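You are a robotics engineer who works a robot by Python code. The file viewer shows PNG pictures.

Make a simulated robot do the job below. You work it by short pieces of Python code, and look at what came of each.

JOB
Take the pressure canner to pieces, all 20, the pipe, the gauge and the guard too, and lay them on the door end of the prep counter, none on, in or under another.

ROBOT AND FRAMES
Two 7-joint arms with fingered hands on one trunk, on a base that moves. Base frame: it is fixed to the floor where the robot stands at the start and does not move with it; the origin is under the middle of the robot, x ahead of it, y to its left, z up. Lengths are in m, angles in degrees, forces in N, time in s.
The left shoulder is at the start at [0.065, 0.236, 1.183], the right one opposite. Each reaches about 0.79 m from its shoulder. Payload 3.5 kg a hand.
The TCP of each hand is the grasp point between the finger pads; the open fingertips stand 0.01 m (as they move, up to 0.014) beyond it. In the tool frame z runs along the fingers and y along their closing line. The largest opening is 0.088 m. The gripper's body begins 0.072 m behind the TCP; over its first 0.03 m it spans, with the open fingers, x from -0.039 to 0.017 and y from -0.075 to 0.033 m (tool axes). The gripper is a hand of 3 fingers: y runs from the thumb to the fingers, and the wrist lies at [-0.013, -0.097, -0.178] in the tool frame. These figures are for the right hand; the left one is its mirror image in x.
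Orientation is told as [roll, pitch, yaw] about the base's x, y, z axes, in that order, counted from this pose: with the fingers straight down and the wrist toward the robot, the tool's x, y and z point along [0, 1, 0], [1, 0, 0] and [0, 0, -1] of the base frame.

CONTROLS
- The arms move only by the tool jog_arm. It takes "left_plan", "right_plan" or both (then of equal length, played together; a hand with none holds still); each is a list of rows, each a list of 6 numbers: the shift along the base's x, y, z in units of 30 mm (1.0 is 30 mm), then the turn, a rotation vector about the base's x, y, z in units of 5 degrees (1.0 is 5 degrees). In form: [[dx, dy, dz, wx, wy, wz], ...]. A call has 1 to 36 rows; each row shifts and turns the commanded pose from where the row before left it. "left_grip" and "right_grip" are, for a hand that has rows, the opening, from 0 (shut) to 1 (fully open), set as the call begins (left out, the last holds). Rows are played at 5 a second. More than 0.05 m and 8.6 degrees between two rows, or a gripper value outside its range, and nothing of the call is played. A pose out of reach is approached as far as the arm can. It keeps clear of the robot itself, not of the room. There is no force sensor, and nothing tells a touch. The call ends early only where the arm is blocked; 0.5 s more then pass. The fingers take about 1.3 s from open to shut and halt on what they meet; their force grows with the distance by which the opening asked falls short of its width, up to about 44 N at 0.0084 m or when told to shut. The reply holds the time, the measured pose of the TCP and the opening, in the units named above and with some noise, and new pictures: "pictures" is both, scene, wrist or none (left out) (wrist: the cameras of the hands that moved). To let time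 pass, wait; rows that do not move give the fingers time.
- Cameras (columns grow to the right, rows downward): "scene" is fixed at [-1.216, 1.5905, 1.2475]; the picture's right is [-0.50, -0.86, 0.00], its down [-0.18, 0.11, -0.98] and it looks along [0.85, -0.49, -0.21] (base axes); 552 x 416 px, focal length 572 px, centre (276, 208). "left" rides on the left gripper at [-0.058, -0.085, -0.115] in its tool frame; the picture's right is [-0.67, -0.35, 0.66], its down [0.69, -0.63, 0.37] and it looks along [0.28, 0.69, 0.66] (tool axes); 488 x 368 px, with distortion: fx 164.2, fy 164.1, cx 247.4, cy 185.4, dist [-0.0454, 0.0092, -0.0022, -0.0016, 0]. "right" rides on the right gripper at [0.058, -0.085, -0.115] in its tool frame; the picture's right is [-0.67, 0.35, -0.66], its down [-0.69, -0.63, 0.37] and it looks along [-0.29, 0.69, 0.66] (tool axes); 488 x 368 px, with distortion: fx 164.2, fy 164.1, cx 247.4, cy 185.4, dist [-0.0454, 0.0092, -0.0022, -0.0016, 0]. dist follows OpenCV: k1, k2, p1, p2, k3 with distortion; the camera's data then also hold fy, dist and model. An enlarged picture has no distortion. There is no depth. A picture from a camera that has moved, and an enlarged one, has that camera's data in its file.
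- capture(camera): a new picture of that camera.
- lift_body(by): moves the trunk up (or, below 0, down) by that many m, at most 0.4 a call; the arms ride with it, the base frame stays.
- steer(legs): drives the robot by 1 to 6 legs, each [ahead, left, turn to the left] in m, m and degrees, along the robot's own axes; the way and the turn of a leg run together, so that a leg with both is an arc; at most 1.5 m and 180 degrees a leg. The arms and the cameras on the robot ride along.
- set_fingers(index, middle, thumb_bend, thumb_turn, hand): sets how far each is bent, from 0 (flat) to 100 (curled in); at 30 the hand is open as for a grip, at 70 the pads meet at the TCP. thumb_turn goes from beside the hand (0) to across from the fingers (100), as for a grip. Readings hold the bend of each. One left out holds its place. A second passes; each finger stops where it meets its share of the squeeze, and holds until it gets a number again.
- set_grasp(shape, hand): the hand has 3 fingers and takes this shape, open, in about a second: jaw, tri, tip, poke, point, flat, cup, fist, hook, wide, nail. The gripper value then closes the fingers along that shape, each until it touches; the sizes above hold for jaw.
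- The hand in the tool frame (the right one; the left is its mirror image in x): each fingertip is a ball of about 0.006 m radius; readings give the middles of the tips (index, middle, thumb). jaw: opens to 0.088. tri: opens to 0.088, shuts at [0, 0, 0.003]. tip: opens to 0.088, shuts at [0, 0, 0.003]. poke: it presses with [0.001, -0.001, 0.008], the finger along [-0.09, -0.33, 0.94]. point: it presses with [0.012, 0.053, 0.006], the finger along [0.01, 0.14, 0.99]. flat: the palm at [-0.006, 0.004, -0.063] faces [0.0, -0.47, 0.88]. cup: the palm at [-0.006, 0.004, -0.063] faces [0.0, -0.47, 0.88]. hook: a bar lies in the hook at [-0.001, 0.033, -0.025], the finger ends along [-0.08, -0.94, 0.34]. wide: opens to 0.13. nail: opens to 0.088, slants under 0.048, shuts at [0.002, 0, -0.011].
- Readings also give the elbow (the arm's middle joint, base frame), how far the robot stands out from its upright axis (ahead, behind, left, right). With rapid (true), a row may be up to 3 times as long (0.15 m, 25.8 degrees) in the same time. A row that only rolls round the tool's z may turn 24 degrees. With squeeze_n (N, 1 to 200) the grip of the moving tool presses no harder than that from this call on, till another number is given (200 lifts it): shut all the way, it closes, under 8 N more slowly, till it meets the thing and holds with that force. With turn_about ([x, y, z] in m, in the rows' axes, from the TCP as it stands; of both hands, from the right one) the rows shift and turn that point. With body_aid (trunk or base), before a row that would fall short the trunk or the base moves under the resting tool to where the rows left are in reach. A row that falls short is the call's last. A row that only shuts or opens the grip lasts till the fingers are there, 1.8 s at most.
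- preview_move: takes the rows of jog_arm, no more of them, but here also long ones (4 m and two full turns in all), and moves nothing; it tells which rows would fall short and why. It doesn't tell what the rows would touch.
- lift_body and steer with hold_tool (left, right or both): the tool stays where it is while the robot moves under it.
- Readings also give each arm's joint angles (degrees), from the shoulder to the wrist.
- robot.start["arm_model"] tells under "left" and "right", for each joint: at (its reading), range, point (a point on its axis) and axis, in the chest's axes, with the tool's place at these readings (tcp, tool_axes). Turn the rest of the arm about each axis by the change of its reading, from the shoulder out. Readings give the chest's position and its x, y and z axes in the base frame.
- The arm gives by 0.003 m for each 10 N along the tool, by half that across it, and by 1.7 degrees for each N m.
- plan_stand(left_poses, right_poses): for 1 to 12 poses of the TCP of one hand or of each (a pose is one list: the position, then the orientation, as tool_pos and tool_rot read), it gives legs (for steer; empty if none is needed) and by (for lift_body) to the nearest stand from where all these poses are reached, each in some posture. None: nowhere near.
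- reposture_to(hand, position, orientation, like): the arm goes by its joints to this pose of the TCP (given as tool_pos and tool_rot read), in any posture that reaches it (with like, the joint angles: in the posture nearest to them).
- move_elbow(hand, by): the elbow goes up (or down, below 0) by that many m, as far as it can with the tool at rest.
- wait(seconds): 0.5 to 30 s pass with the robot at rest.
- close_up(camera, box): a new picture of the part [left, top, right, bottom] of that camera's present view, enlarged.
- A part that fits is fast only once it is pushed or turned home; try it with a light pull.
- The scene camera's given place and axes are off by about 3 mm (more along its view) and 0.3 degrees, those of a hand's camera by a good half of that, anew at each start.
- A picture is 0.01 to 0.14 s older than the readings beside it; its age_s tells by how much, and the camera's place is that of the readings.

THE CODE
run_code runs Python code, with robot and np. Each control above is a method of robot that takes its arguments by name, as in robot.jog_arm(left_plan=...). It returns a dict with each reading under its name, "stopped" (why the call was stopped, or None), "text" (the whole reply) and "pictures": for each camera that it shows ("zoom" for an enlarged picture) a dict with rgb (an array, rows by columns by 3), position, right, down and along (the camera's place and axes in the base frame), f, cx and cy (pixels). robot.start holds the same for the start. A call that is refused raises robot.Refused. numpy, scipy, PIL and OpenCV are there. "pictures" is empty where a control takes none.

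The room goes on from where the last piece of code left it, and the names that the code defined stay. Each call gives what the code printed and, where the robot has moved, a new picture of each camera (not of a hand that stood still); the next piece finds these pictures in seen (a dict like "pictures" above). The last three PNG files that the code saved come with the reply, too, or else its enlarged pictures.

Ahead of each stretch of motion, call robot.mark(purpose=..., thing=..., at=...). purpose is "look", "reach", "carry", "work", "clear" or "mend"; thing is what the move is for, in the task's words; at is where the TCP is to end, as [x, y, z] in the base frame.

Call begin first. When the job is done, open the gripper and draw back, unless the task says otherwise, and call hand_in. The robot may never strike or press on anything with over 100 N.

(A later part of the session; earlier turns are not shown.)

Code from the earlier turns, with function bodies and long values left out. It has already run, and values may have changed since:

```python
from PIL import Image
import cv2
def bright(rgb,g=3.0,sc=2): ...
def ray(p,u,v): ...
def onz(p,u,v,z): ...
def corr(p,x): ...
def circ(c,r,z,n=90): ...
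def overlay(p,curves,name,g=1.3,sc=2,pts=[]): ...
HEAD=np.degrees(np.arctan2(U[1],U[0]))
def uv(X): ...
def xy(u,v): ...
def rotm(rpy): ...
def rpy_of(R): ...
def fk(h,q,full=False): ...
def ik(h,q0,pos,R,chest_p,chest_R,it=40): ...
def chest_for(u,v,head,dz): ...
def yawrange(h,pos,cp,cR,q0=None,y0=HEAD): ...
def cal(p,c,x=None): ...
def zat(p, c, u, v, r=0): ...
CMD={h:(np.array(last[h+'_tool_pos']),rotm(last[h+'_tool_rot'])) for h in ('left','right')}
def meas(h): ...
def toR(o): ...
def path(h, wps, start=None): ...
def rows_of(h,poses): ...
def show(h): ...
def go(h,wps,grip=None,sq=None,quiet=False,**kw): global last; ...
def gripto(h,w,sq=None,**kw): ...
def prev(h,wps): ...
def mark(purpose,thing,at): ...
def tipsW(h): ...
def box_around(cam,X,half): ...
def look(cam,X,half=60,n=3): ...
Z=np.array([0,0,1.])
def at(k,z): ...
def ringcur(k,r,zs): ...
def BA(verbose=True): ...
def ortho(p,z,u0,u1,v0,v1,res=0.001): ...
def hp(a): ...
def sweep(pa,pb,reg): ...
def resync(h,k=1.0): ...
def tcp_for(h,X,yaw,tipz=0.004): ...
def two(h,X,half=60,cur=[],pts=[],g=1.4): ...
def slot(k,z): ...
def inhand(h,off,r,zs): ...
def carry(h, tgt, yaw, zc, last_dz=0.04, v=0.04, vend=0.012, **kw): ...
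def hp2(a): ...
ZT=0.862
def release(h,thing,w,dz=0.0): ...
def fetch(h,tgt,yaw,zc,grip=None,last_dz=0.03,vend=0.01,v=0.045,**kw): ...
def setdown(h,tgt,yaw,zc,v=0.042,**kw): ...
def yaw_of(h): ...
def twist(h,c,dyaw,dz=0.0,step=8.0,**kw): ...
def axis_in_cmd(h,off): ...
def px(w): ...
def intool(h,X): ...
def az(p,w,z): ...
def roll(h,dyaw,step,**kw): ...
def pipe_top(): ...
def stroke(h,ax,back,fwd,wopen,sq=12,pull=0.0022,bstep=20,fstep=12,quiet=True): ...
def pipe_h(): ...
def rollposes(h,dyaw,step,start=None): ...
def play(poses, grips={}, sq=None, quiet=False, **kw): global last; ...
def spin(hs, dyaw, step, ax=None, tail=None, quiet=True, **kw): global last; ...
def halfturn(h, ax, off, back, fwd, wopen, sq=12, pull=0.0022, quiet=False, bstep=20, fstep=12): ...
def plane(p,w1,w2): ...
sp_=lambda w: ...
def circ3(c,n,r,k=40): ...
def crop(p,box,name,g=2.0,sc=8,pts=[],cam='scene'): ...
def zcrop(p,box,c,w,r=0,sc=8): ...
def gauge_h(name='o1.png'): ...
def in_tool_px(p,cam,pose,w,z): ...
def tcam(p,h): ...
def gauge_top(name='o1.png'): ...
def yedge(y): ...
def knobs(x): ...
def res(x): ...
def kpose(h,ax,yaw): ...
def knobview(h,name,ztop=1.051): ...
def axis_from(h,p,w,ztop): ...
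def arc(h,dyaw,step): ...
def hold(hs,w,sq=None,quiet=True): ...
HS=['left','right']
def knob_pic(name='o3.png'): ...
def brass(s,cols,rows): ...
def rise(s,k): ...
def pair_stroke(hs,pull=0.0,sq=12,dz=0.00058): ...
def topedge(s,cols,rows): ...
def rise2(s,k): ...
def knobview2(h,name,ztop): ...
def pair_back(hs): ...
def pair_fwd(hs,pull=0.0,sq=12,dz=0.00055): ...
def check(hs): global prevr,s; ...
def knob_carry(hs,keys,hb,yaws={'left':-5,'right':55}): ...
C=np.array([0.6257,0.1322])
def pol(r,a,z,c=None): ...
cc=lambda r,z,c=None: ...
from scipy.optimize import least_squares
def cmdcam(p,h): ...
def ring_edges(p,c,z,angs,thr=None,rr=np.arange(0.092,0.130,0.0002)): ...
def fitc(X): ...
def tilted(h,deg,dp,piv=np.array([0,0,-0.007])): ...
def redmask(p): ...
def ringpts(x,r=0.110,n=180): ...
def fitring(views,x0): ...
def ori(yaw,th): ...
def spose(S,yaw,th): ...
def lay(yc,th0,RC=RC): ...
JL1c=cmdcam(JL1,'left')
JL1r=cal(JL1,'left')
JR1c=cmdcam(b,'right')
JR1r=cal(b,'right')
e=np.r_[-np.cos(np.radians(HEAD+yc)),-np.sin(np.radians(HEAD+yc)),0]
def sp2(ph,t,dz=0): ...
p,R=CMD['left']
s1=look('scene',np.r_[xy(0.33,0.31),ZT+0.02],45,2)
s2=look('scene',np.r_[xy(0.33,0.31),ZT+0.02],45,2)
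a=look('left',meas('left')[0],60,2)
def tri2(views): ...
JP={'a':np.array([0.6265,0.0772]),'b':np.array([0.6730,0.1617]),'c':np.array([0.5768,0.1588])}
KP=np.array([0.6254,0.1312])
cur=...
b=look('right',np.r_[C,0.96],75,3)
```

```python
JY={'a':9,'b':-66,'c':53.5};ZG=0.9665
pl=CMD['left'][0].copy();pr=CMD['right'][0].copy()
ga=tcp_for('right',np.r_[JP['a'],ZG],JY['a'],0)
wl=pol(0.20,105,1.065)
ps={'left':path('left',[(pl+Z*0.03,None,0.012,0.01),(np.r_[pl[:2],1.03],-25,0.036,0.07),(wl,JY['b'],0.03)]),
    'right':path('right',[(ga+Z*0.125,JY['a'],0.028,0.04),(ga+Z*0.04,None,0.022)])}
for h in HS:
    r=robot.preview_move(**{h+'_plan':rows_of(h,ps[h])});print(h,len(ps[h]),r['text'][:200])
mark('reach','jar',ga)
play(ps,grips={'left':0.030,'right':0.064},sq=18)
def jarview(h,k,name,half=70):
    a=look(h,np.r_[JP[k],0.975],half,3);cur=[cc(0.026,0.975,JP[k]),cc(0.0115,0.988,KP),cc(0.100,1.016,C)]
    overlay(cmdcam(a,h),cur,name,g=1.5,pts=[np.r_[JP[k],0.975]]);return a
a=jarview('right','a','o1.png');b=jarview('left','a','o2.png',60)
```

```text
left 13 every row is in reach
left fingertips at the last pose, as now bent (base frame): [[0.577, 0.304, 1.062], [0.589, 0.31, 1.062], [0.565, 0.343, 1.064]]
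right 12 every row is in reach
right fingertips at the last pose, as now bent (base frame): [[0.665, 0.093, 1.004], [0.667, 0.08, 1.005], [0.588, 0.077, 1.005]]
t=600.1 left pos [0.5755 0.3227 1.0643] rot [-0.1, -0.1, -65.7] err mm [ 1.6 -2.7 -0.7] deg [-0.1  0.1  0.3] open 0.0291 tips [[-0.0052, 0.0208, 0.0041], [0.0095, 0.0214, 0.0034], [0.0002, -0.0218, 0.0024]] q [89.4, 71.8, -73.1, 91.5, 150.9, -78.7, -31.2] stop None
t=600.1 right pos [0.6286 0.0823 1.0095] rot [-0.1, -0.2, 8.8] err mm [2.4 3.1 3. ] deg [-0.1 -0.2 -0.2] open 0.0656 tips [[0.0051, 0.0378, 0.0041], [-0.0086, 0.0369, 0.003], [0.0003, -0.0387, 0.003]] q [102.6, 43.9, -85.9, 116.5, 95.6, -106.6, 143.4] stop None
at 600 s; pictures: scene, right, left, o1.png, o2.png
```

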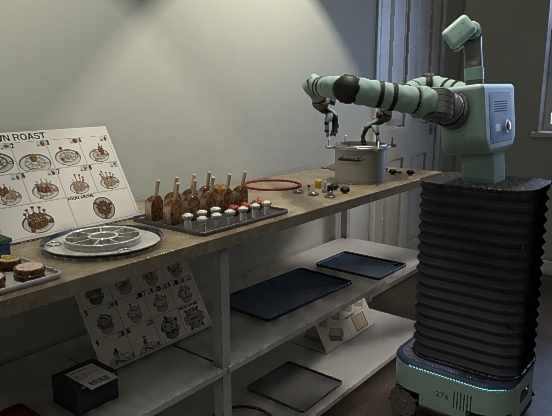

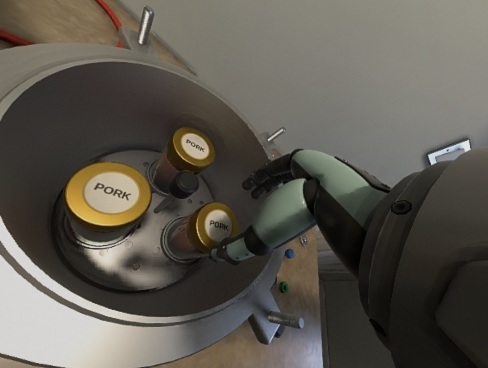

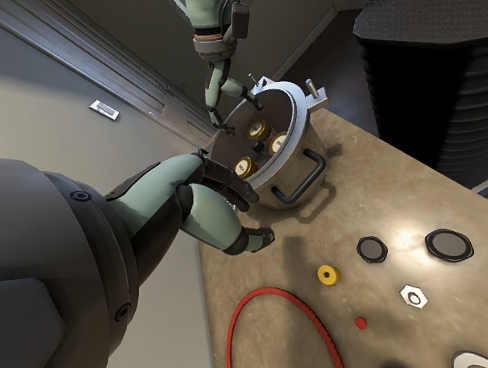

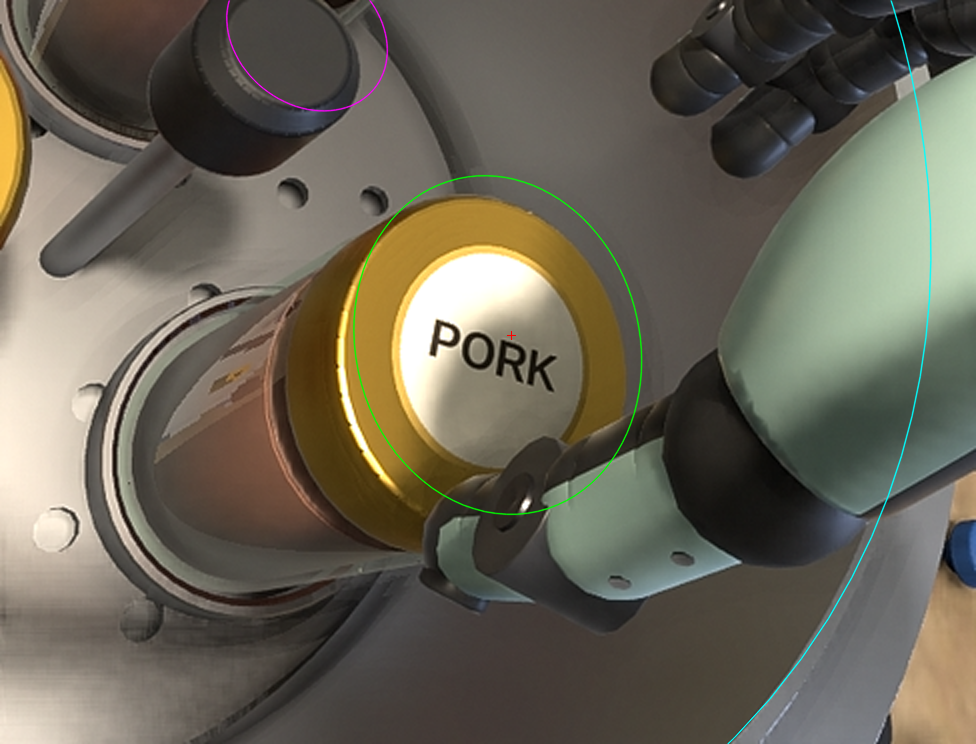

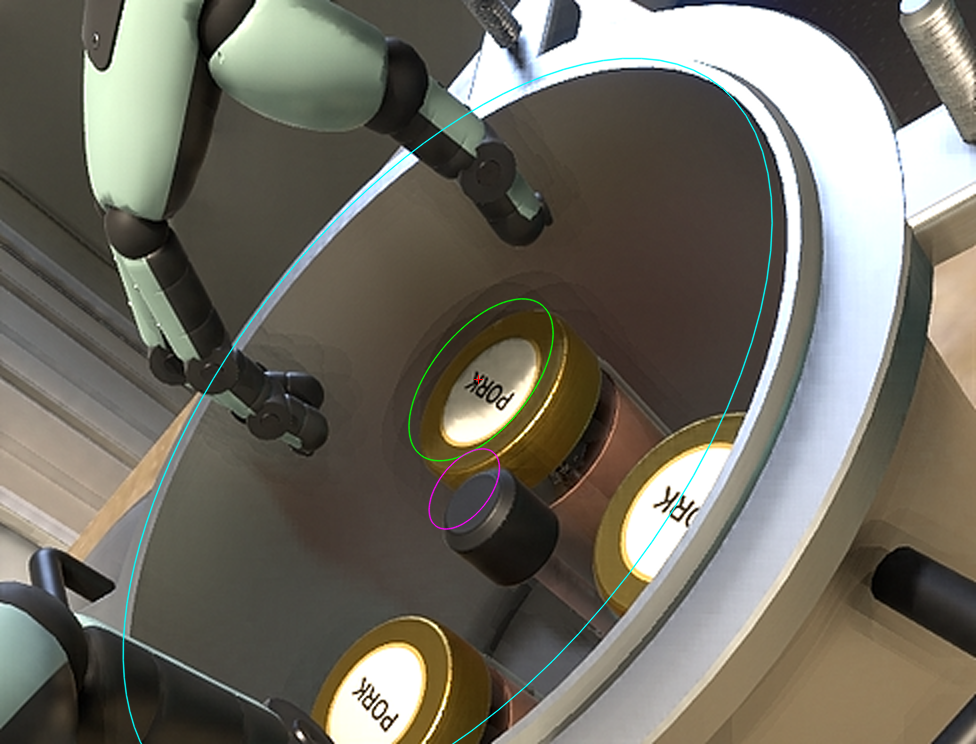

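```python
def labelfit(p,h,w0,r0=0.0163):
    # fit the white label's circle in the tool frame; returns centre in the tool frame for label radius r0
    im=p['rgb'].astype(float);m=((im[...,2]>0.62*im[...,0])&(im[...,0]>70)).astype(np.uint8)
    m=cv2.morphologyEx(m,cv2.MORPH_CLOSE,np.ones((3,3),np.uint8))
    n,lab=cv2.connectedComponents(m);w=px(w0).astype(int)
    ids=lab[max(w[1]-25,0):w[1]+25,max(w[0]-25,0):w[0]+25];ids=ids[ids>0];k=np.bincount(ids).argmax()
    cs,_=cv2.findContours((lab==k).astype(np.uint8),cv2.RETR_EXTERNAL,cv2.CHAIN_APPROX_NONE);c=max(cs,key=len)[:,0].astype(float)
    q=cmdcam(p,h);X=np.array([onz(q,u,v,0.972) for u,v in c])
    f=lambda x: np.hypot(X[:,0]-x[0],X[:,1]-x[1])-x[2]
    r=least_squares(f,[X[:,0].mean(),X[:,1].mean(),0.016],loss='cauchy',f_scale=0.0002);return r.x,np.median(abs(f(r.x))),q
for nm,(Rp,Lp) in {'read':(cal(a,'right'),cal(b,'left')),'cmd':(cmdcam(a,'right'),cmdcam(b,'left'))}.items():
    for k,(wr,wl) in {'a':((490,357),(489,391)),'knob':((289,38),(474,506))}.items():
        X,er=tri2([(Rp,wr),(Lp,wl)]);print(nm,k,np.round(X,4),er,'cam',np.round(Rp['position'],4),np.round(Lp['position'],4))
x,e_,q=labelfit(a,'right',(490,357));print(x,e_)
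for z in (0.968,0.970,0.972,0.975): print(z,np.round(onz(q,*px((490,357)),z),4),np.round(x[2]*(q['position'][2]-z)/(q['position'][2]-0.972),5))
# the vertical through the post: knob top and the post's foot
o,d=ray(q,*px((289,38)));o2,d2=ray(q,*px((63,255)))
for z in (0.870,0.873,0.876): print('foot',z,np.round(onz(q,*px((63,255)),z),4))
for z in (0.984,0.987,0.990): print('top',z,np.round(onz(q,*px((289,38)),z),4))
for i in range(4):
    r=robot.capture(camera='right');print(r.get('right_tool_pos'),r.get('left_tool_pos'))
print(CMD['right'][0],CMD['left'][0])
```

```text
read a [0.6269 0.079  0.974 ] [0.0002, 0.0002] cam [0.5356 0.1242 1.124 ] [0.4887 0.3757 1.1795]
read knob [0.6262 0.1351 0.9884] [0.0011, 0.0011] cam [0.5356 0.1242 1.124 ] [0.4887 0.3757 1.1795]
cmd a [0.6268 0.0752 0.9678] [0.0009, 0.0009] cam [0.5325 0.1208 1.1215] [0.4867 0.3799 1.18  ]
cmd knob [0.6262 0.1327 0.9825] [0.0002, 0.0002] cam [0.5325 0.1208 1.1215] [0.4867 0.3799 1.18  ]
[0.624  0.076  0.0163] 9.032503810202548e-05
0.968 [0.6255 0.0754 0.968 ] 0.0167
0.97 [0.6243 0.076  0.97  ] 0.01648
0.972 [0.6231 0.0766 0.972 ] 0.01627
0.975 [0.6213 0.0775 0.975 ] 0.01594
foot 0.87 [0.6253 0.1317 0.87  ]
foot 0.873 [0.6242 0.1316 0.873 ]
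foot 0.876 [0.6231 0.1315 0.876 ]
top 0.984 [0.6249 0.1326 0.984 ]
top 0.987 [0.6229 0.1323 0.987 ]
top 0.99 [0.6208 0.132  0.99  ]
None None
None None
None None
None None
[0.6262 0.0792 1.0065] [0.5739 0.3254 1.065 ]
at 600 s; pictures: none, as the robot has not moved
```

```python
CMD['right']=(CMD['right'][0]+[0.0024,0.003,0.0032],CMD['right'][1])
CMD['left']=(CMD['left'][0]+[0.0016,-0.0027,0.0],CMD['left'][1])
C=np.array([0.6260,0.1340]);KP=C.copy()
JP={'a':np.array([0.6266,0.0791]),'b':np.array([0.6733,0.1630]),'c':np.array([0.5775,0.1605])};ZG=0.960
ga=tcp_for('right',np.r_[JP['a'],ZG],JY['a'],0)
go('right',[(ga+Z*0.03,None,0.014,0.005),(ga,None,0.012)])
gripto('right',0.0,sq=18)
a0=look('right',np.r_[JP['a'],0.95],70,2)
JS={'a':(0.19,-0.385),'c':(0.085,-0.385),'b':(0.36,0.125)}
mark('carry','jar',np.r_[xy(*JS['a']),ZT+0.085])
go('right',[(ga+Z*0.02,None,0.007)])
a1=look('right',np.r_[JP['a'],0.97],70,2)
overlay(cmdcam(a1,'right'),[cc(0.026,0.994,JP['a'])],'o1.png',g=1.5)
Image.fromarray(bright(a0['rgb'],1.5,2)).save('o2.png')
```

```text
t=601.5 right pos [0.6233 0.0815 0.9575] rot [-0.2, -0.1, 8.8] err mm [-3.   0.4 -2.5] deg [-0.2 -0.1 -0.2] open 0.0656 tips [[0.0051, 0.0378, 0.0041], [-0.0086, 0.0369, 0.003], [0.0003, -0.0387, 0.003]] q [97.1, 41.1, -89.3, 116.3, 87.5, -105.0, 146.2] stop None
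t=603.0 right pos [0.6234 0.0811 0.9574] rot [-0.1, -0.2, 8.8] err mm [-2.9  0.  -2.6] deg [-0.1 -0.2 -0.2] open 0.0489 tips [[0.0046, 0.0305, 0.0042], [-0.009, 0.0316, 0.003], [-0.0007, -0.029, 0.0029]] q [97.1, 41.2, -89.3, 116.4, 87.4, -105.0, 146.2] stop None
t=604.1 right pos [0.6241 0.0787 0.9765] rot [-0.1, -0.1, 8.8] err mm [-2.2 -2.4 -3.5] deg [-0.1 -0.1 -0.2] open 0.044 tips [[0.006, 0.0303, 0.0028], [-0.0092, 0.0312, 0.0027], [0.0002, -0.0281, 0.002]] q [99.4, 42.3, -88.3, 117.3, 90.6, -105.6, 145.9] stop None
at 604 s; pictures: scene, right, o1.png, o2.png
```

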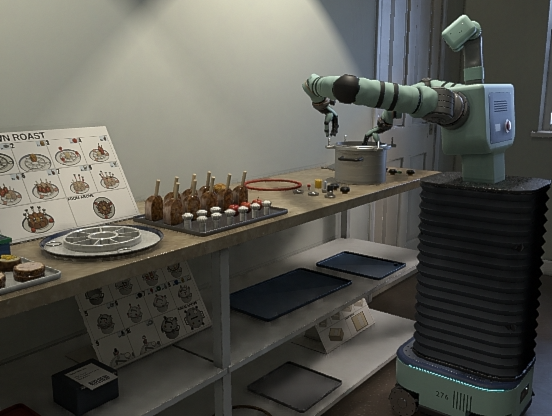

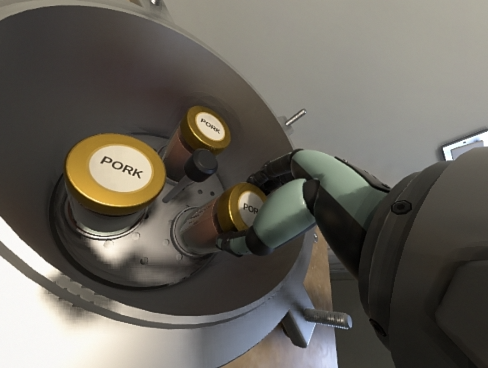

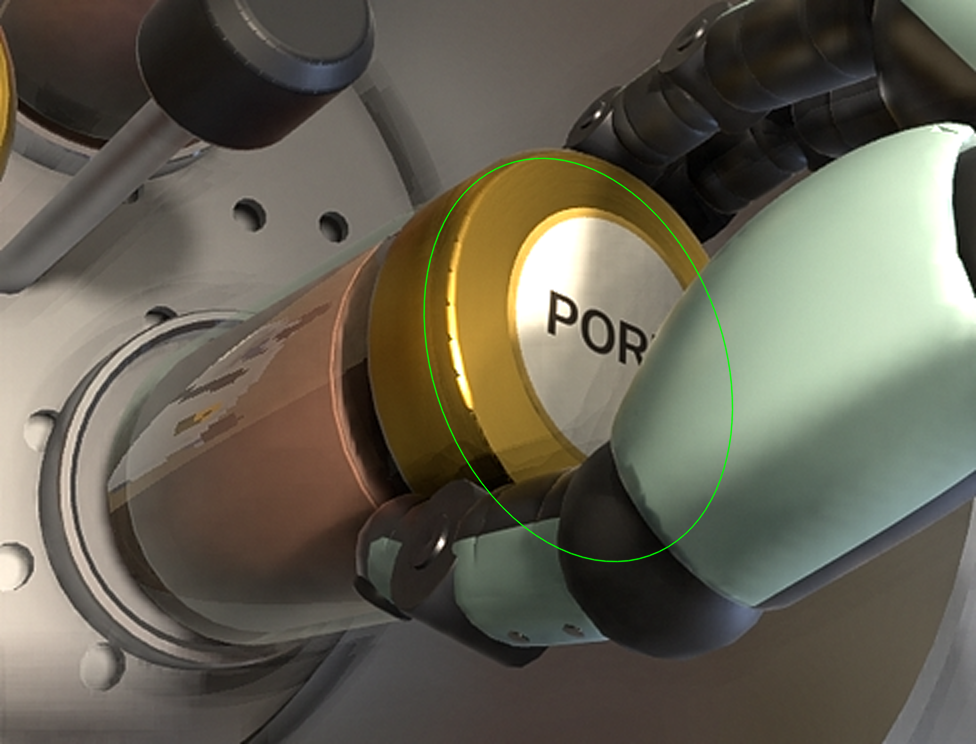

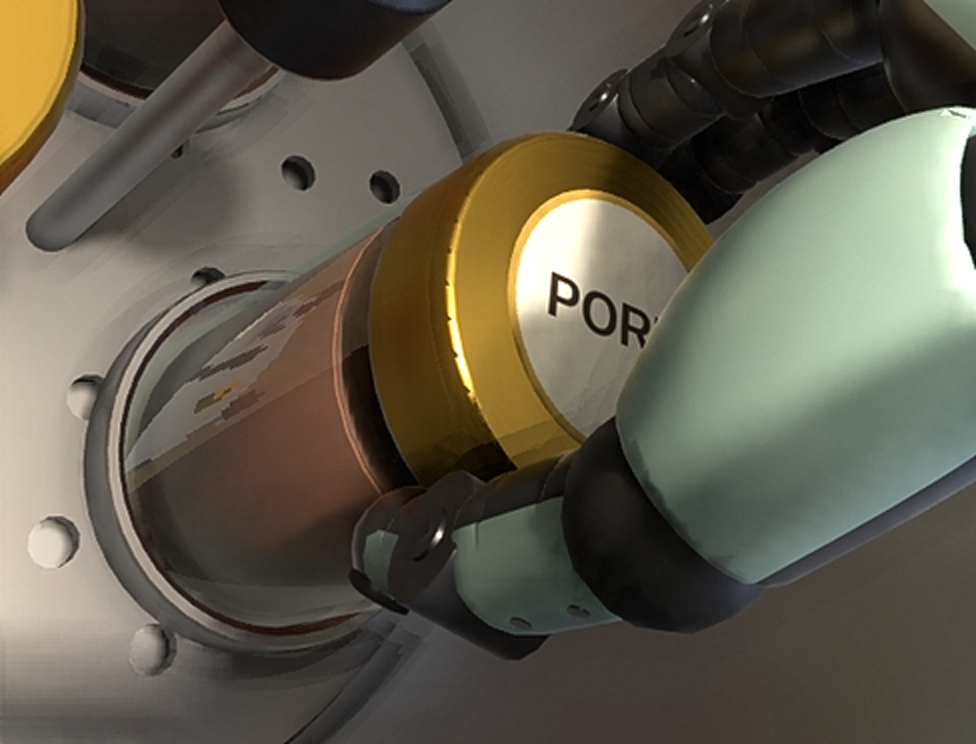

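```python
CMD['right']=(CMD['right'][0]-[0.0024,0.002,0.003],CMD['right'][1])
p=CMD['right'][0].copy()
go('right',[(np.r_[p[:2],1.06],None,0.022,0.01),(np.r_[p[:2],1.145],None,0.022)])
m=meas('right')[0];jc=np.r_[JP['a'],1.11]
s=look('scene',jc,22,3);overlay(cal(s,'scene'),[cc(0.026,m[2]+0.0165,JP['a']),cc(0.026,m[2]-0.083,JP['a'])],'o2.png',g=1.8)
sJ=s
```

```text
t=606.3 right pos [0.6267 0.0808 1.1483] rot [-0.1, -0.1, 8.8] err mm [2.8 1.7 3.3] deg [-0.1 -0.1 -0.2] open 0.0441 tips [[0.006, 0.0303, 0.0028], [-0.0102, 0.0302, 0.0029], [0.0002, -0.0281, 0.002]] q [117.5, 49.3, -79.3, 111.4, 116.6, -112.1, 135.6] stop None
at 606 s; pictures: scene, right, o2.png
```

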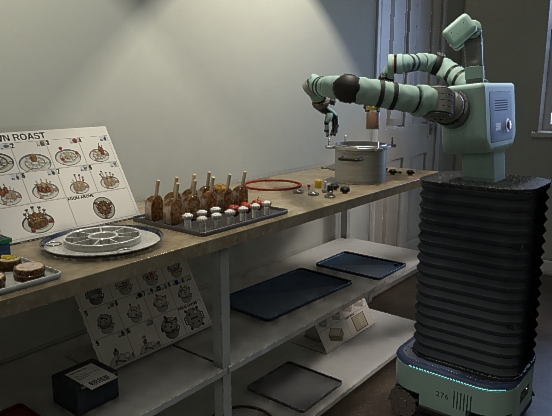

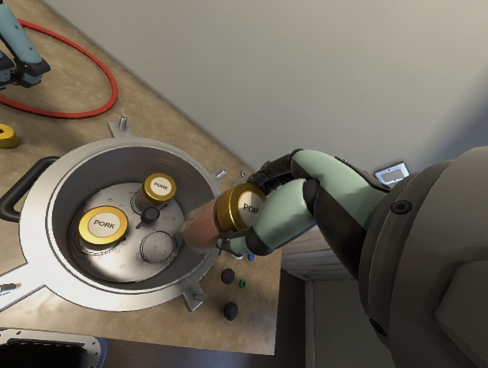

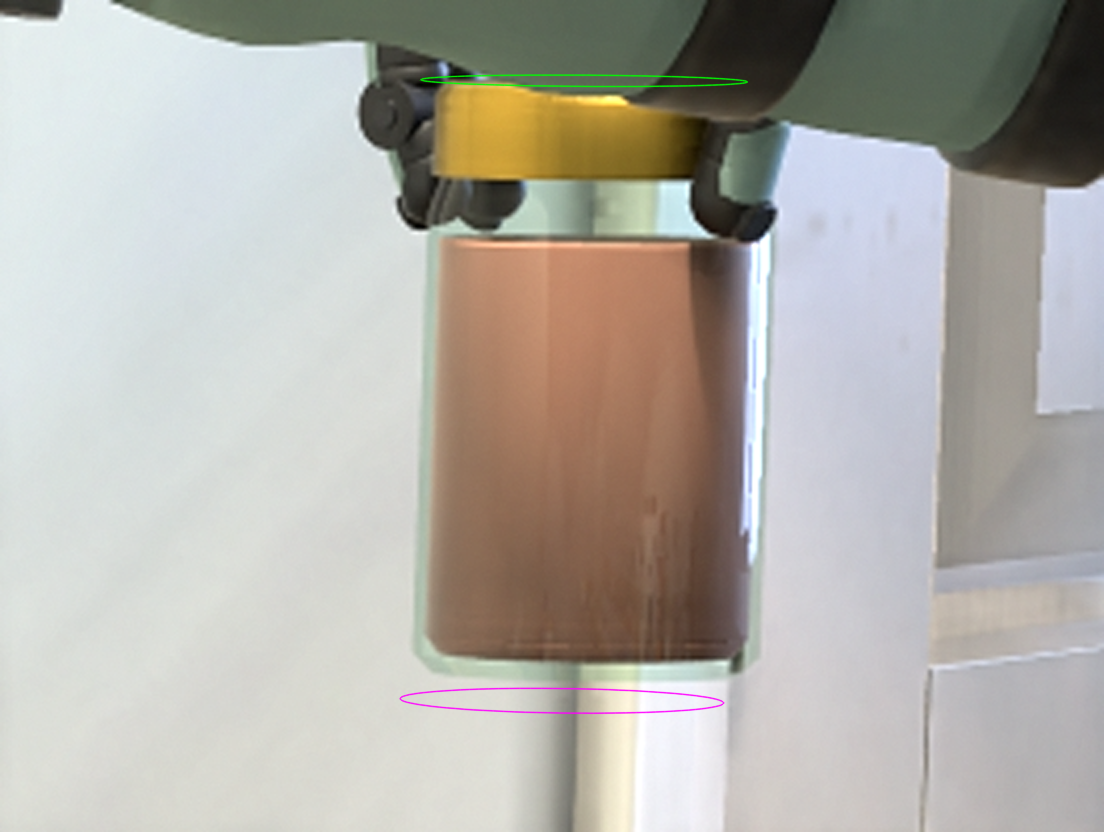

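```python
HJ=0.0775
def jar_carry(h,k,yaw,vclear=0.6):
    p=CMD[h][0].copy();tg=tcp_for(h,np.r_[xy(*JS[k]),ZT+HJ+0.0005],yaw,0);y0=yaw_of(h)
    return tg,path(h,[(np.r_[tg[:2],1.145],y0+(yaw-y0)*0.8,0.028,0.075,6),(tg+Z*0.04,yaw,0.028,0.012,6),(tg+Z*0.008,None,0.013,0.002),(tg,None,0.004)])
tg,pR=jar_carry('right','a',55)
gb=tcp_for('left',np.r_[JP['b'],ZG-0.002],JY['b'],0)
pL=[CMD['left']]*6+path('left',[(gb+Z*0.11,None,0.02,0.035),(gb+Z*0.045,None,0.016)])
print([np.round(np.r_[uv(p[0]),p[0][2]],3).tolist() for p in pR])
for h,v in (('right',pR),('left',pL)):
    r=robot.preview_move(**{h+'_plan':rows_of(h,v)});print(h,len(v),r['text'][:200])
mark('carry','jar',tg)
play({'right':pR,'left':pL},grips={'left':0.064},sq=18)
s=look('scene',np.r_[xy(*JS['a']),ZT+0.04],22,3);overlay(cal(s,'scene'),[cc(0.028,ZT,xy(*JS['a']))],'o2.png',g=1.8)
b=jarview('left','b','o1.png')
a=look('right',np.r_[xy(*JS['a']),ZT+0.03],70,2);overlay(cal(a,'right'),[cc(0.026,ZT,xy(*JS['a']))],'o3.png')
```

```text
[[0.154, -0.079, 1.145], [0.157, -0.106, 1.145], [0.16, -0.133, 1.145], [0.163, -0.16, 1.145], [0.166, -0.187, 1.145], [0.169, -0.214, 1.145], [0.172, -0.241, 1.145], [0.175, -0.267, 1.145], [0.179, -0.294, 1.145], [0.182, -0.321, 1.144], [0.184, -0.343, 1.14], [0.186, -0.36, 1.13], [0.188, -0.373, 1.116], [0.189, -0.381, 1.096], [0.189, -0.383, 1.072], [0.189, -0.383, 1.045], [0.189, -0.383, 1.018], [0.189, -0.383, 0.991], [0.189, -0.383, 0.974], [0.189, -0.383, 0.96], [0.189, -0.383, 0.949], [0.189, -0.383, 0.944], [0.189, -0.383, 0.94]]
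right 23 every row is in reach
right fingertips at the last pose, as now bent (base frame): [[0.796, -0.185, 0.938], [0.809, -0.193, 0.938], [0.766, -0.236, 0.939]]
left 20 every row is in reach
left fingertips at the last pose, as now bent (base frame): [[0.673, 0.142, 1.0], [0.686, 0.148, 1.0], [0.661, 0.183, 1.002]]
t=611.8 right pos [ 0.7825 -0.215   0.9404] rot [0.1, -0.2, 54.2] err mm [ 0.8 -0.3  0.4] deg [ 0.2 -0.  -0.8] open 0.0437 tips [[0.006, 0.0303, 0.0028], [-0.0102, 0.0302, 0.0029], [0.0002, -0.0281, 0.002]] q [52.1, 89.5, -57.4, 99.1, 113.7, -45.1, -4.3] stop None
t=611.8 left pos [0.6669 0.1623 1.0038] rot [-0.1, 0.0, -65.7] err mm [-4.6  0.1  0.8] deg [-0.   0.1  0.3] open 0.0673 tips [[-0.0047, 0.0377, 0.0037], [0.0084, 0.0377, 0.004], [0.0005, -0.0393, 0.0031]] q [92.8, 43.0, -78.9, 79.2, 135.2, -63.8, -23.0] stop None
at 612 s; pictures: scene, right, left, o2.png, o1.png, o3.png
```

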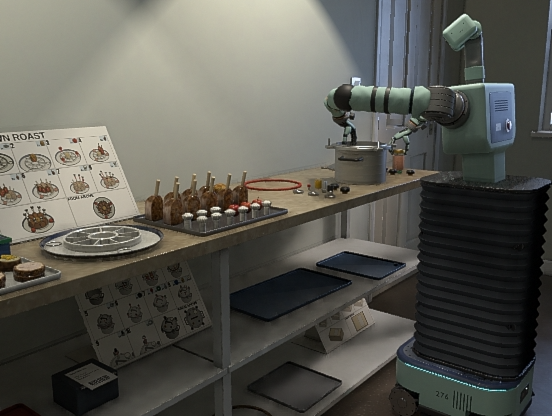

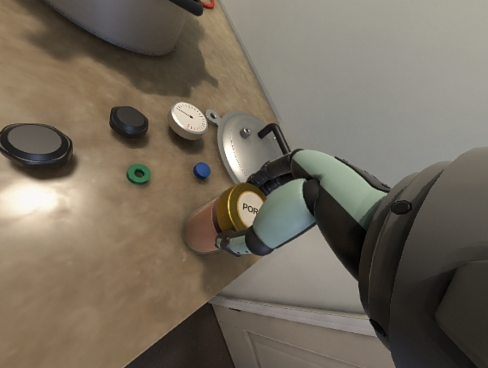

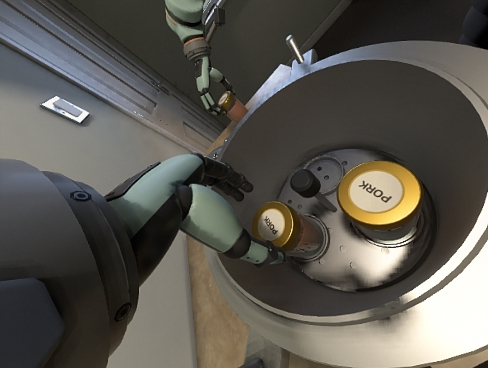

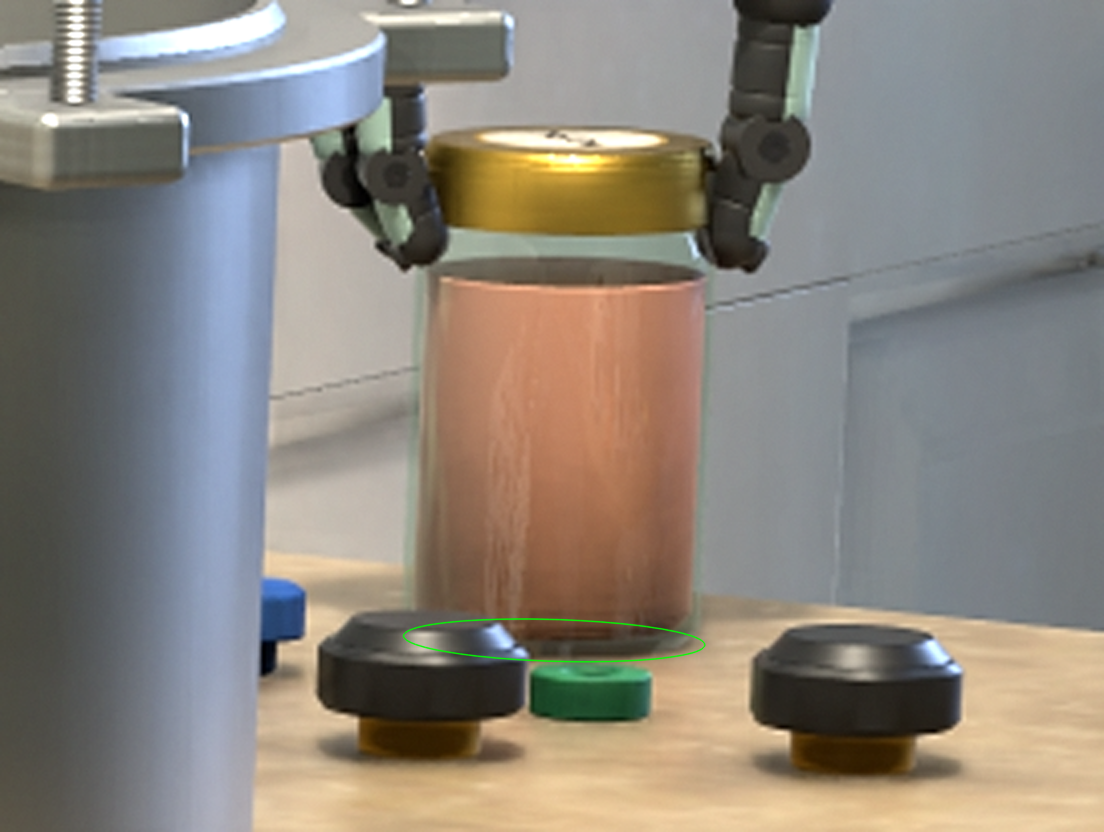

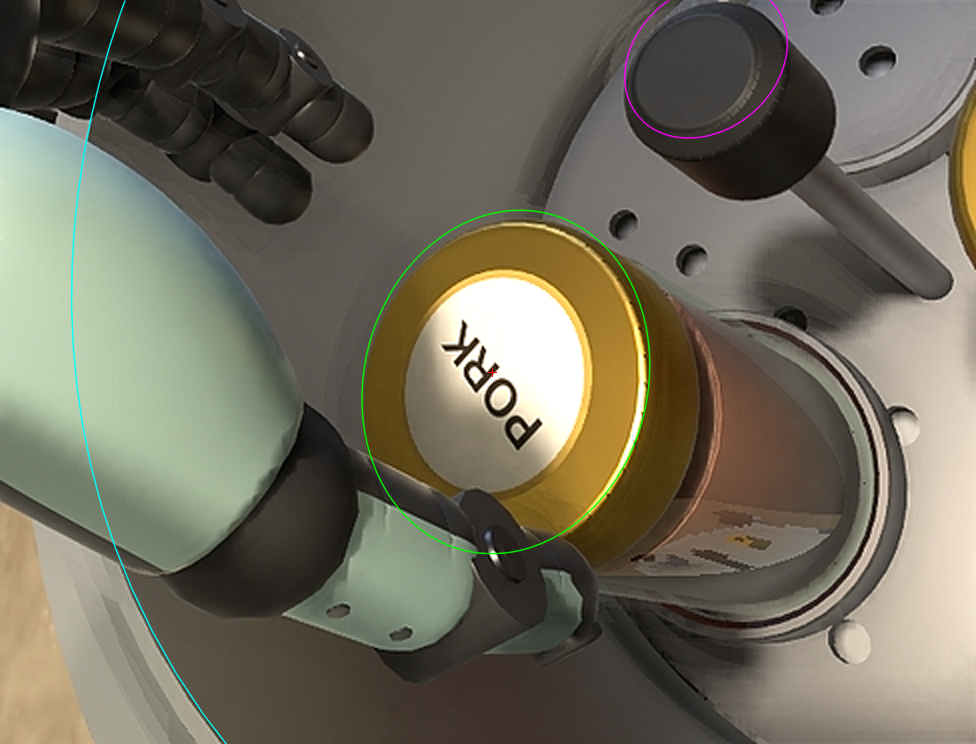

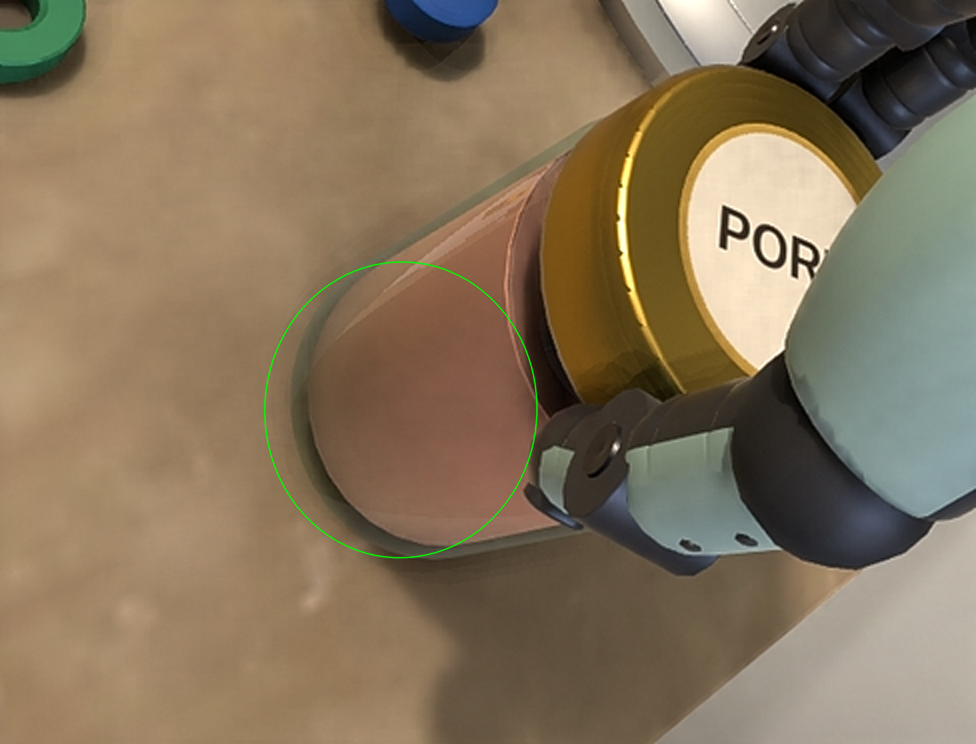

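```python
q=cmdcam(b,'left')
def postz(q,wt,wf):
    f=lambda dz: onz(q,*px(wt),0.9885+dz[0])[:2]-onz(q,*px(wf),0.880+dz[0])[:2]
    g=lambda dz: onz(q,*px(wt),0.9885+dz)
    r=least_squares(f,[0.0]);return r.x[0],f(r.x),g(r.x[0])
dz,res,kp=postz(q,(694,72),(932,280));print(dz,res,kp)
for z in (0.970,0.972,0.974): print(z,onz(q,*px((497,383)),z))
x,e_,_=labelfit(b,'left',(497,383));zl=q['position'][2]-(q['position'][2]-0.972)*0.01643/x[2];print(x,e_,'z by label size',zl)
jb=onz(q,*px((497,383)),np.clip(zl,0.969,0.976));print(jb)
gb=tcp_for('left',jb-Z*0.0162,JY['b'],0)
mark('reach','jar',gb)
pR=[(CMD['right'][0]-Z*0.0018,CMD['right'][1])]
pL=path('left',[(gb+Z*0.03,None,0.014,0.005),(gb,None,0.012)])
play({'right':pR,'left':pL})
play({h:[CMD[h]] for h in HS},grips={'right':0.066,'left':0.0},sq=18)
b=look('left',np.r_[JP['b'],0.95],70,2);overlay(cal(b,'left'),[],'o1.png',g=1.5)
s=look('scene',np.r_[xy(*JS['a']),ZT+0.04],22,3);overlay(cal(s,'scene'),[cc(0.028,ZT,xy(*JS['a']))],'o2.png',g=1.8)
```

```text
-0.002814639361475712 [0.0003 0.0002] [0.6282 0.1341 0.9857]
0.97 [0.6757 0.1631 0.97  ]
0.972 [0.6745 0.1638 0.972 ]
0.974 [0.6733 0.1646 0.974 ]
[0.6759 0.1631 0.0164] 8.063094107686047e-05 z by label size 0.9718831775615846
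[0.6746 0.1638 0.9719]
t=613.1 right pos [ 0.782  -0.2151  0.9402] rot [0.0, -0.2, 54.2] err mm [ 0.3 -0.4  2. ] deg [ 0.2 -0.1 -0.8] open 0.0434 tips [[0.006, 0.0303, 0.0028], [-0.0102, 0.0302, 0.0029], [0.0002, -0.0281, 0.002]] q [52.0, 89.6, -57.4, 99.3, 113.6, -44.9, -4.2] stop None
t=613.1 left pos [0.6708 0.1642 0.956 ] rot [-0.1, 0.0, -65.7] err mm [-2.   1.2  0.3] deg [-0.   0.1  0.3] open 0.0673 tips [[-0.0047, 0.0377, 0.0037], [0.0084, 0.0377, 0.004], [0.0005, -0.0393, 0.0031]] q [87.7, 40.5, -79.0, 77.1, 131.4, -60.7, -26.3] stop None
t=615.3 left pos [0.6722 0.1629 0.9562] rot [-0.1, 0.0, -65.7] err mm [-0.6 -0.1  0.5] deg [-0.   0.1  0.3] open 0.0449 tips [[-0.0044, 0.0315, 0.0028], [0.0096, 0.0308, 0.0034], [-0.0006, -0.0289, 0.0033]] q [87.8, 40.5, -78.9, 76.9, 131.4, -60.8, -26.4] stop None
t=615.3 right pos [ 0.7825 -0.2135  0.9379] rot [0.1, -0.1, 54.6] err mm [ 0.8  1.2 -0.3] deg [ 0.1  0.  -0.4] open 0.0651 tips [[0.005, 0.0389, 0.0035], [-0.0096, 0.0388, 0.0028], [0.0001, -0.0401, 0.0018]] q [52.0, 89.2, -57.3, 99.1, 113.8, -45.2, -4.6] stop None
at 615 s; pictures: scene, right, left, o1.png, o2.png
```

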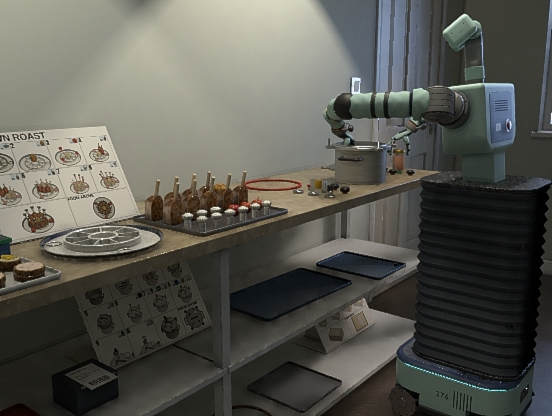

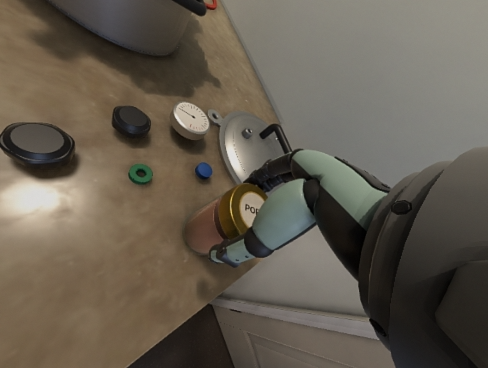

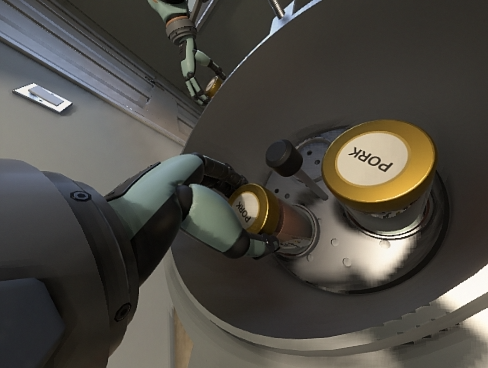

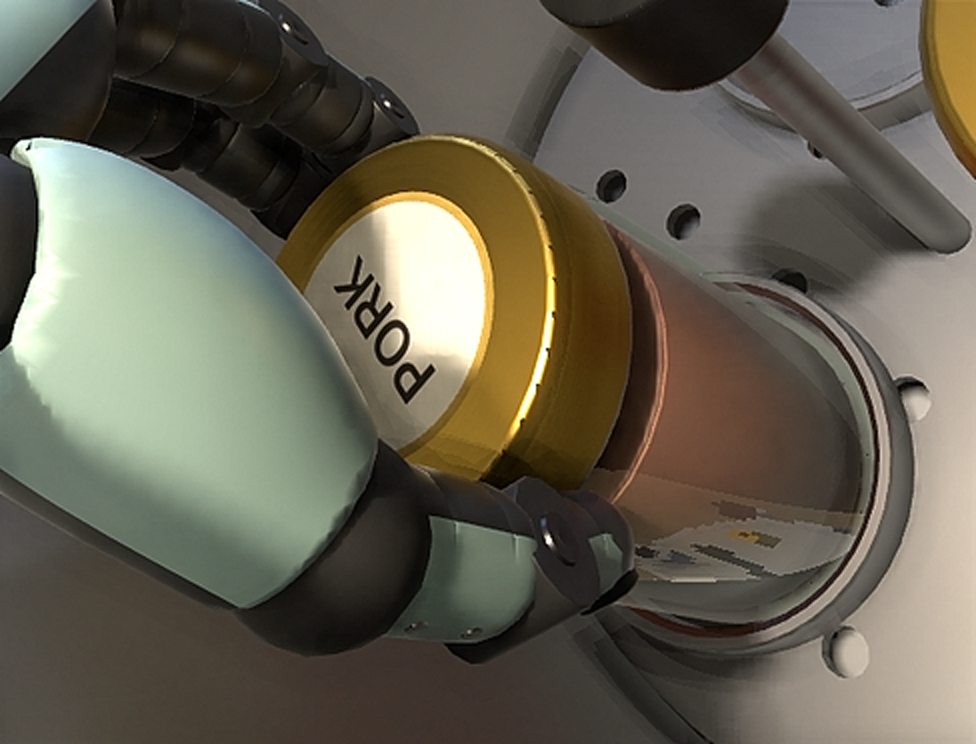

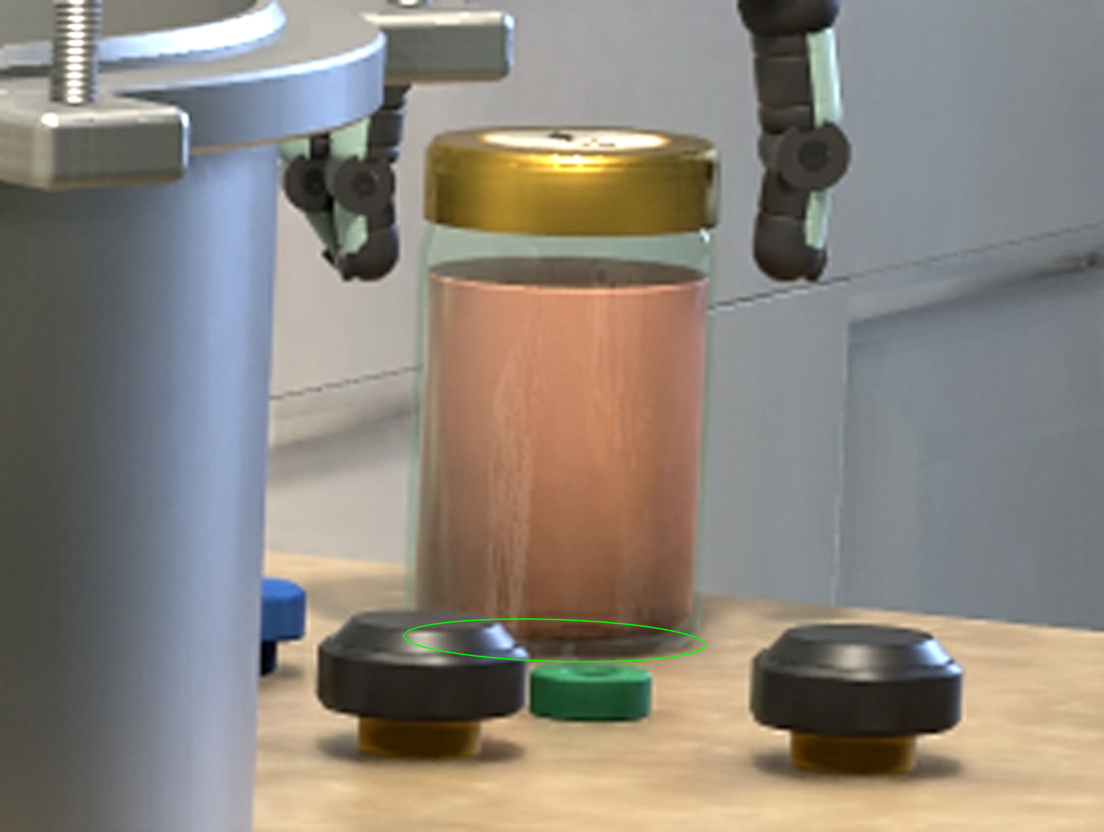

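```python
HJ=0.0780
p=CMD['left'][0].copy();yl=HEAD-62;tg=tcp_for('left',np.r_[xy(*JS['b']),ZT+HJ-0.0008],yl,0)
pL=path('left',[(p+Z*0.02,None,0.007,0.004),(np.r_[p[:2],1.145],None,0.024,0.012),(np.r_[tg[:2],1.145],yl,0.026,0.04,6),(tg+Z*0.04,yl,0.028,0.012,6),(tg+Z*0.008,None,0.013,0.002),(tg,None,0.004)])
pr=CMD['right'][0].copy();gc=tcp_for('right',np.r_[JP['c'],0.9575],JY['c'],0)
pR=path('right',[(pr+Z*0.035,None,0.010,0.008),(np.r_[pr[:2],1.085],None,0.022,0.07),(np.r_[gc[:2],1.085],JY['c'],0.022,0.035),(gc+Z*0.045,None,0.016)])
print(len(pL),len(pR))
for i in range(max(len(pL),len(pR))):
    a_,b_=pL[min(i,len(pL)-1)][0],pR[min(i,len(pR)-1)][0];print(np.round(np.r_[uv(a_),a_[2]],3),np.round(np.r_[uv(b_),b_[2]],3),round(np.linalg.norm(a_-b_),3))
ok=True
for h,v in (('right',pR),('left',pL)):
    r=robot.preview_move(**{h+'_plan':rows_of(h,v)});print(h,len(v),r['text'][:250]);ok&='every row' in r['text']
```

```text
28 34
[0.227 0.008 0.962] [ 0.189 -0.383  0.948] 0.393
[0.227 0.008 0.969] [ 0.189 -0.383  0.958] 0.393
[0.227 0.008 0.978] [ 0.189 -0.383  0.968] 0.393
[0.227 0.008 1.   ] [ 0.189 -0.383  0.982] 0.394
[0.227 0.008 1.023] [ 0.189 -0.383  1.004] 0.394
[0.227 0.008 1.046] [ 0.189 -0.383  1.025] 0.394
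[0.227 0.008 1.069] [ 0.189 -0.382  1.044] 0.393
[0.227 0.008 1.093] [ 0.188 -0.377  1.058] 0.388
[0.227 0.008 1.116] [ 0.187 -0.367  1.07 ] 0.38
[0.227 0.008 1.138] [ 0.185 -0.354  1.078] 0.37
[0.241 0.02  1.145] [ 0.183 -0.336  1.083] 0.366
[0.259 0.037 1.145] [ 0.18  -0.315  1.085] 0.365
[0.278 0.053 1.145] [ 0.178 -0.293  1.085] 0.366
[0.297 0.07  1.145] [ 0.175 -0.272  1.085] 0.368
[0.316 0.087 1.145] [ 0.172 -0.251  1.085] 0.371
[0.335 0.103 1.144] [ 0.17  -0.229  1.085] 0.376
[0.349 0.116 1.137] [ 0.167 -0.208  1.085] 0.375
[0.357 0.123 1.122] [ 0.165 -0.186  1.085] 0.366
[0.358 0.124 1.098] [ 0.162 -0.165  1.085] 0.35
[0.358 0.124 1.071] [ 0.159 -0.144  1.085] 0.334
[0.358 0.124 1.044] [ 0.157 -0.122  1.085] 0.321
[0.358 0.124 1.017] [ 0.154 -0.101  1.085] 0.312
[0.358 0.124 0.99 ] [ 0.151 -0.08   1.085] 0.306
[0.358 0.124 0.973] [ 0.149 -0.058  1.085] 0.3
[0.358 0.124 0.959] [ 0.146 -0.037  1.085] 0.295
[0.358 0.124 0.948] [ 0.143 -0.016  1.085] 0.291
[0.358 0.124 0.943] [0.141 0.006 1.085] 0.285
[0.358 0.124 0.939] [0.139 0.022 1.083] 0.282
[0.358 0.124 0.939] [0.137 0.033 1.077] 0.275
[0.358 0.124 0.939] [0.137 0.04  1.065] 0.268
[0.358 0.124 0.939] [0.136 0.042 1.049] 0.261
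[0.358 0.124 0.939] [0.136 0.042 1.034] 0.255
[0.358 0.124 0.939] [0.136 0.042 1.018] 0.249
[0.358 0.124 0.939] [0.136 0.042 1.002] 0.245
right 34 every row is in reach
right fingertips at the last pose, as now bent (base frame): [[0.597, 0.198, 1.001], [0.609, 0.19, 1.001], [0.553, 0.132, 1.002]]
left 28 every row is in reach
left fingertips at the last pose, as now bent (base frame): [[0.771, 0.297, 0.937], [0.78, 0.308, 0.937], [0.728, 0.339, 0.937]]
at 615 s; pictures: scene
```

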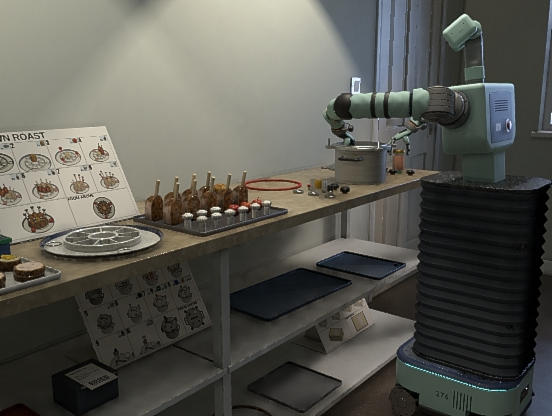

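```python
pR=path('right',[(pr+Z*0.035,None,0.011,0.008),(np.r_[pr[:2],1.085],None,0.028,0.07),(np.r_[gc[:2],1.085],JY['c'],0.028,0.035),(gc+Z*0.045,None,0.018)])
mark('carry','jar',tg)
play({'left':pL,'right':pR},grips={'right':0.0655},sq=18)
s=look('scene',np.r_[xy(*JS['b']),ZT+0.06],26,3);overlay(cal(s,'scene'),[cc(0.028,ZT,xy(*JS['b']))],'o2.png',g=1.8)
a=jarview('right','c','o1.png')
```

```text
t=622.0 left pos [0.7508 0.3224 0.9401] rot [-0.3, 0.1, -40.3] err mm [-1.4  3.1  0.9] deg [-0.2  0.3  0.1] open 0.0437 tips [[-0.0059, 0.0307, 0.0026], [0.0093, 0.0301, 0.0023], [0.0005, -0.0295, 0.0021]] q [83.4, 35.6, -68.4, 42.2, 129.7, -68.1, -28.4] stop None
t=622.0 right pos [0.5772 0.1634 1.003 ] rot [0.0, -0.1, 52.9] err mm [1.3 1.7 0.5] deg [ 0.1 -0.1 -0.6] open 0.0647 tips [[0.005, 0.0389, 0.0035], [-0.0095, 0.039, 0.0024], [0.0001, -0.0401, 0.0018]] q [94.0, 37.6, -75.9, 112.4, 81.3, -83.4, 93.4] stop None
at 622 s; pictures: scene, right, left, o2.png, o1.png
```

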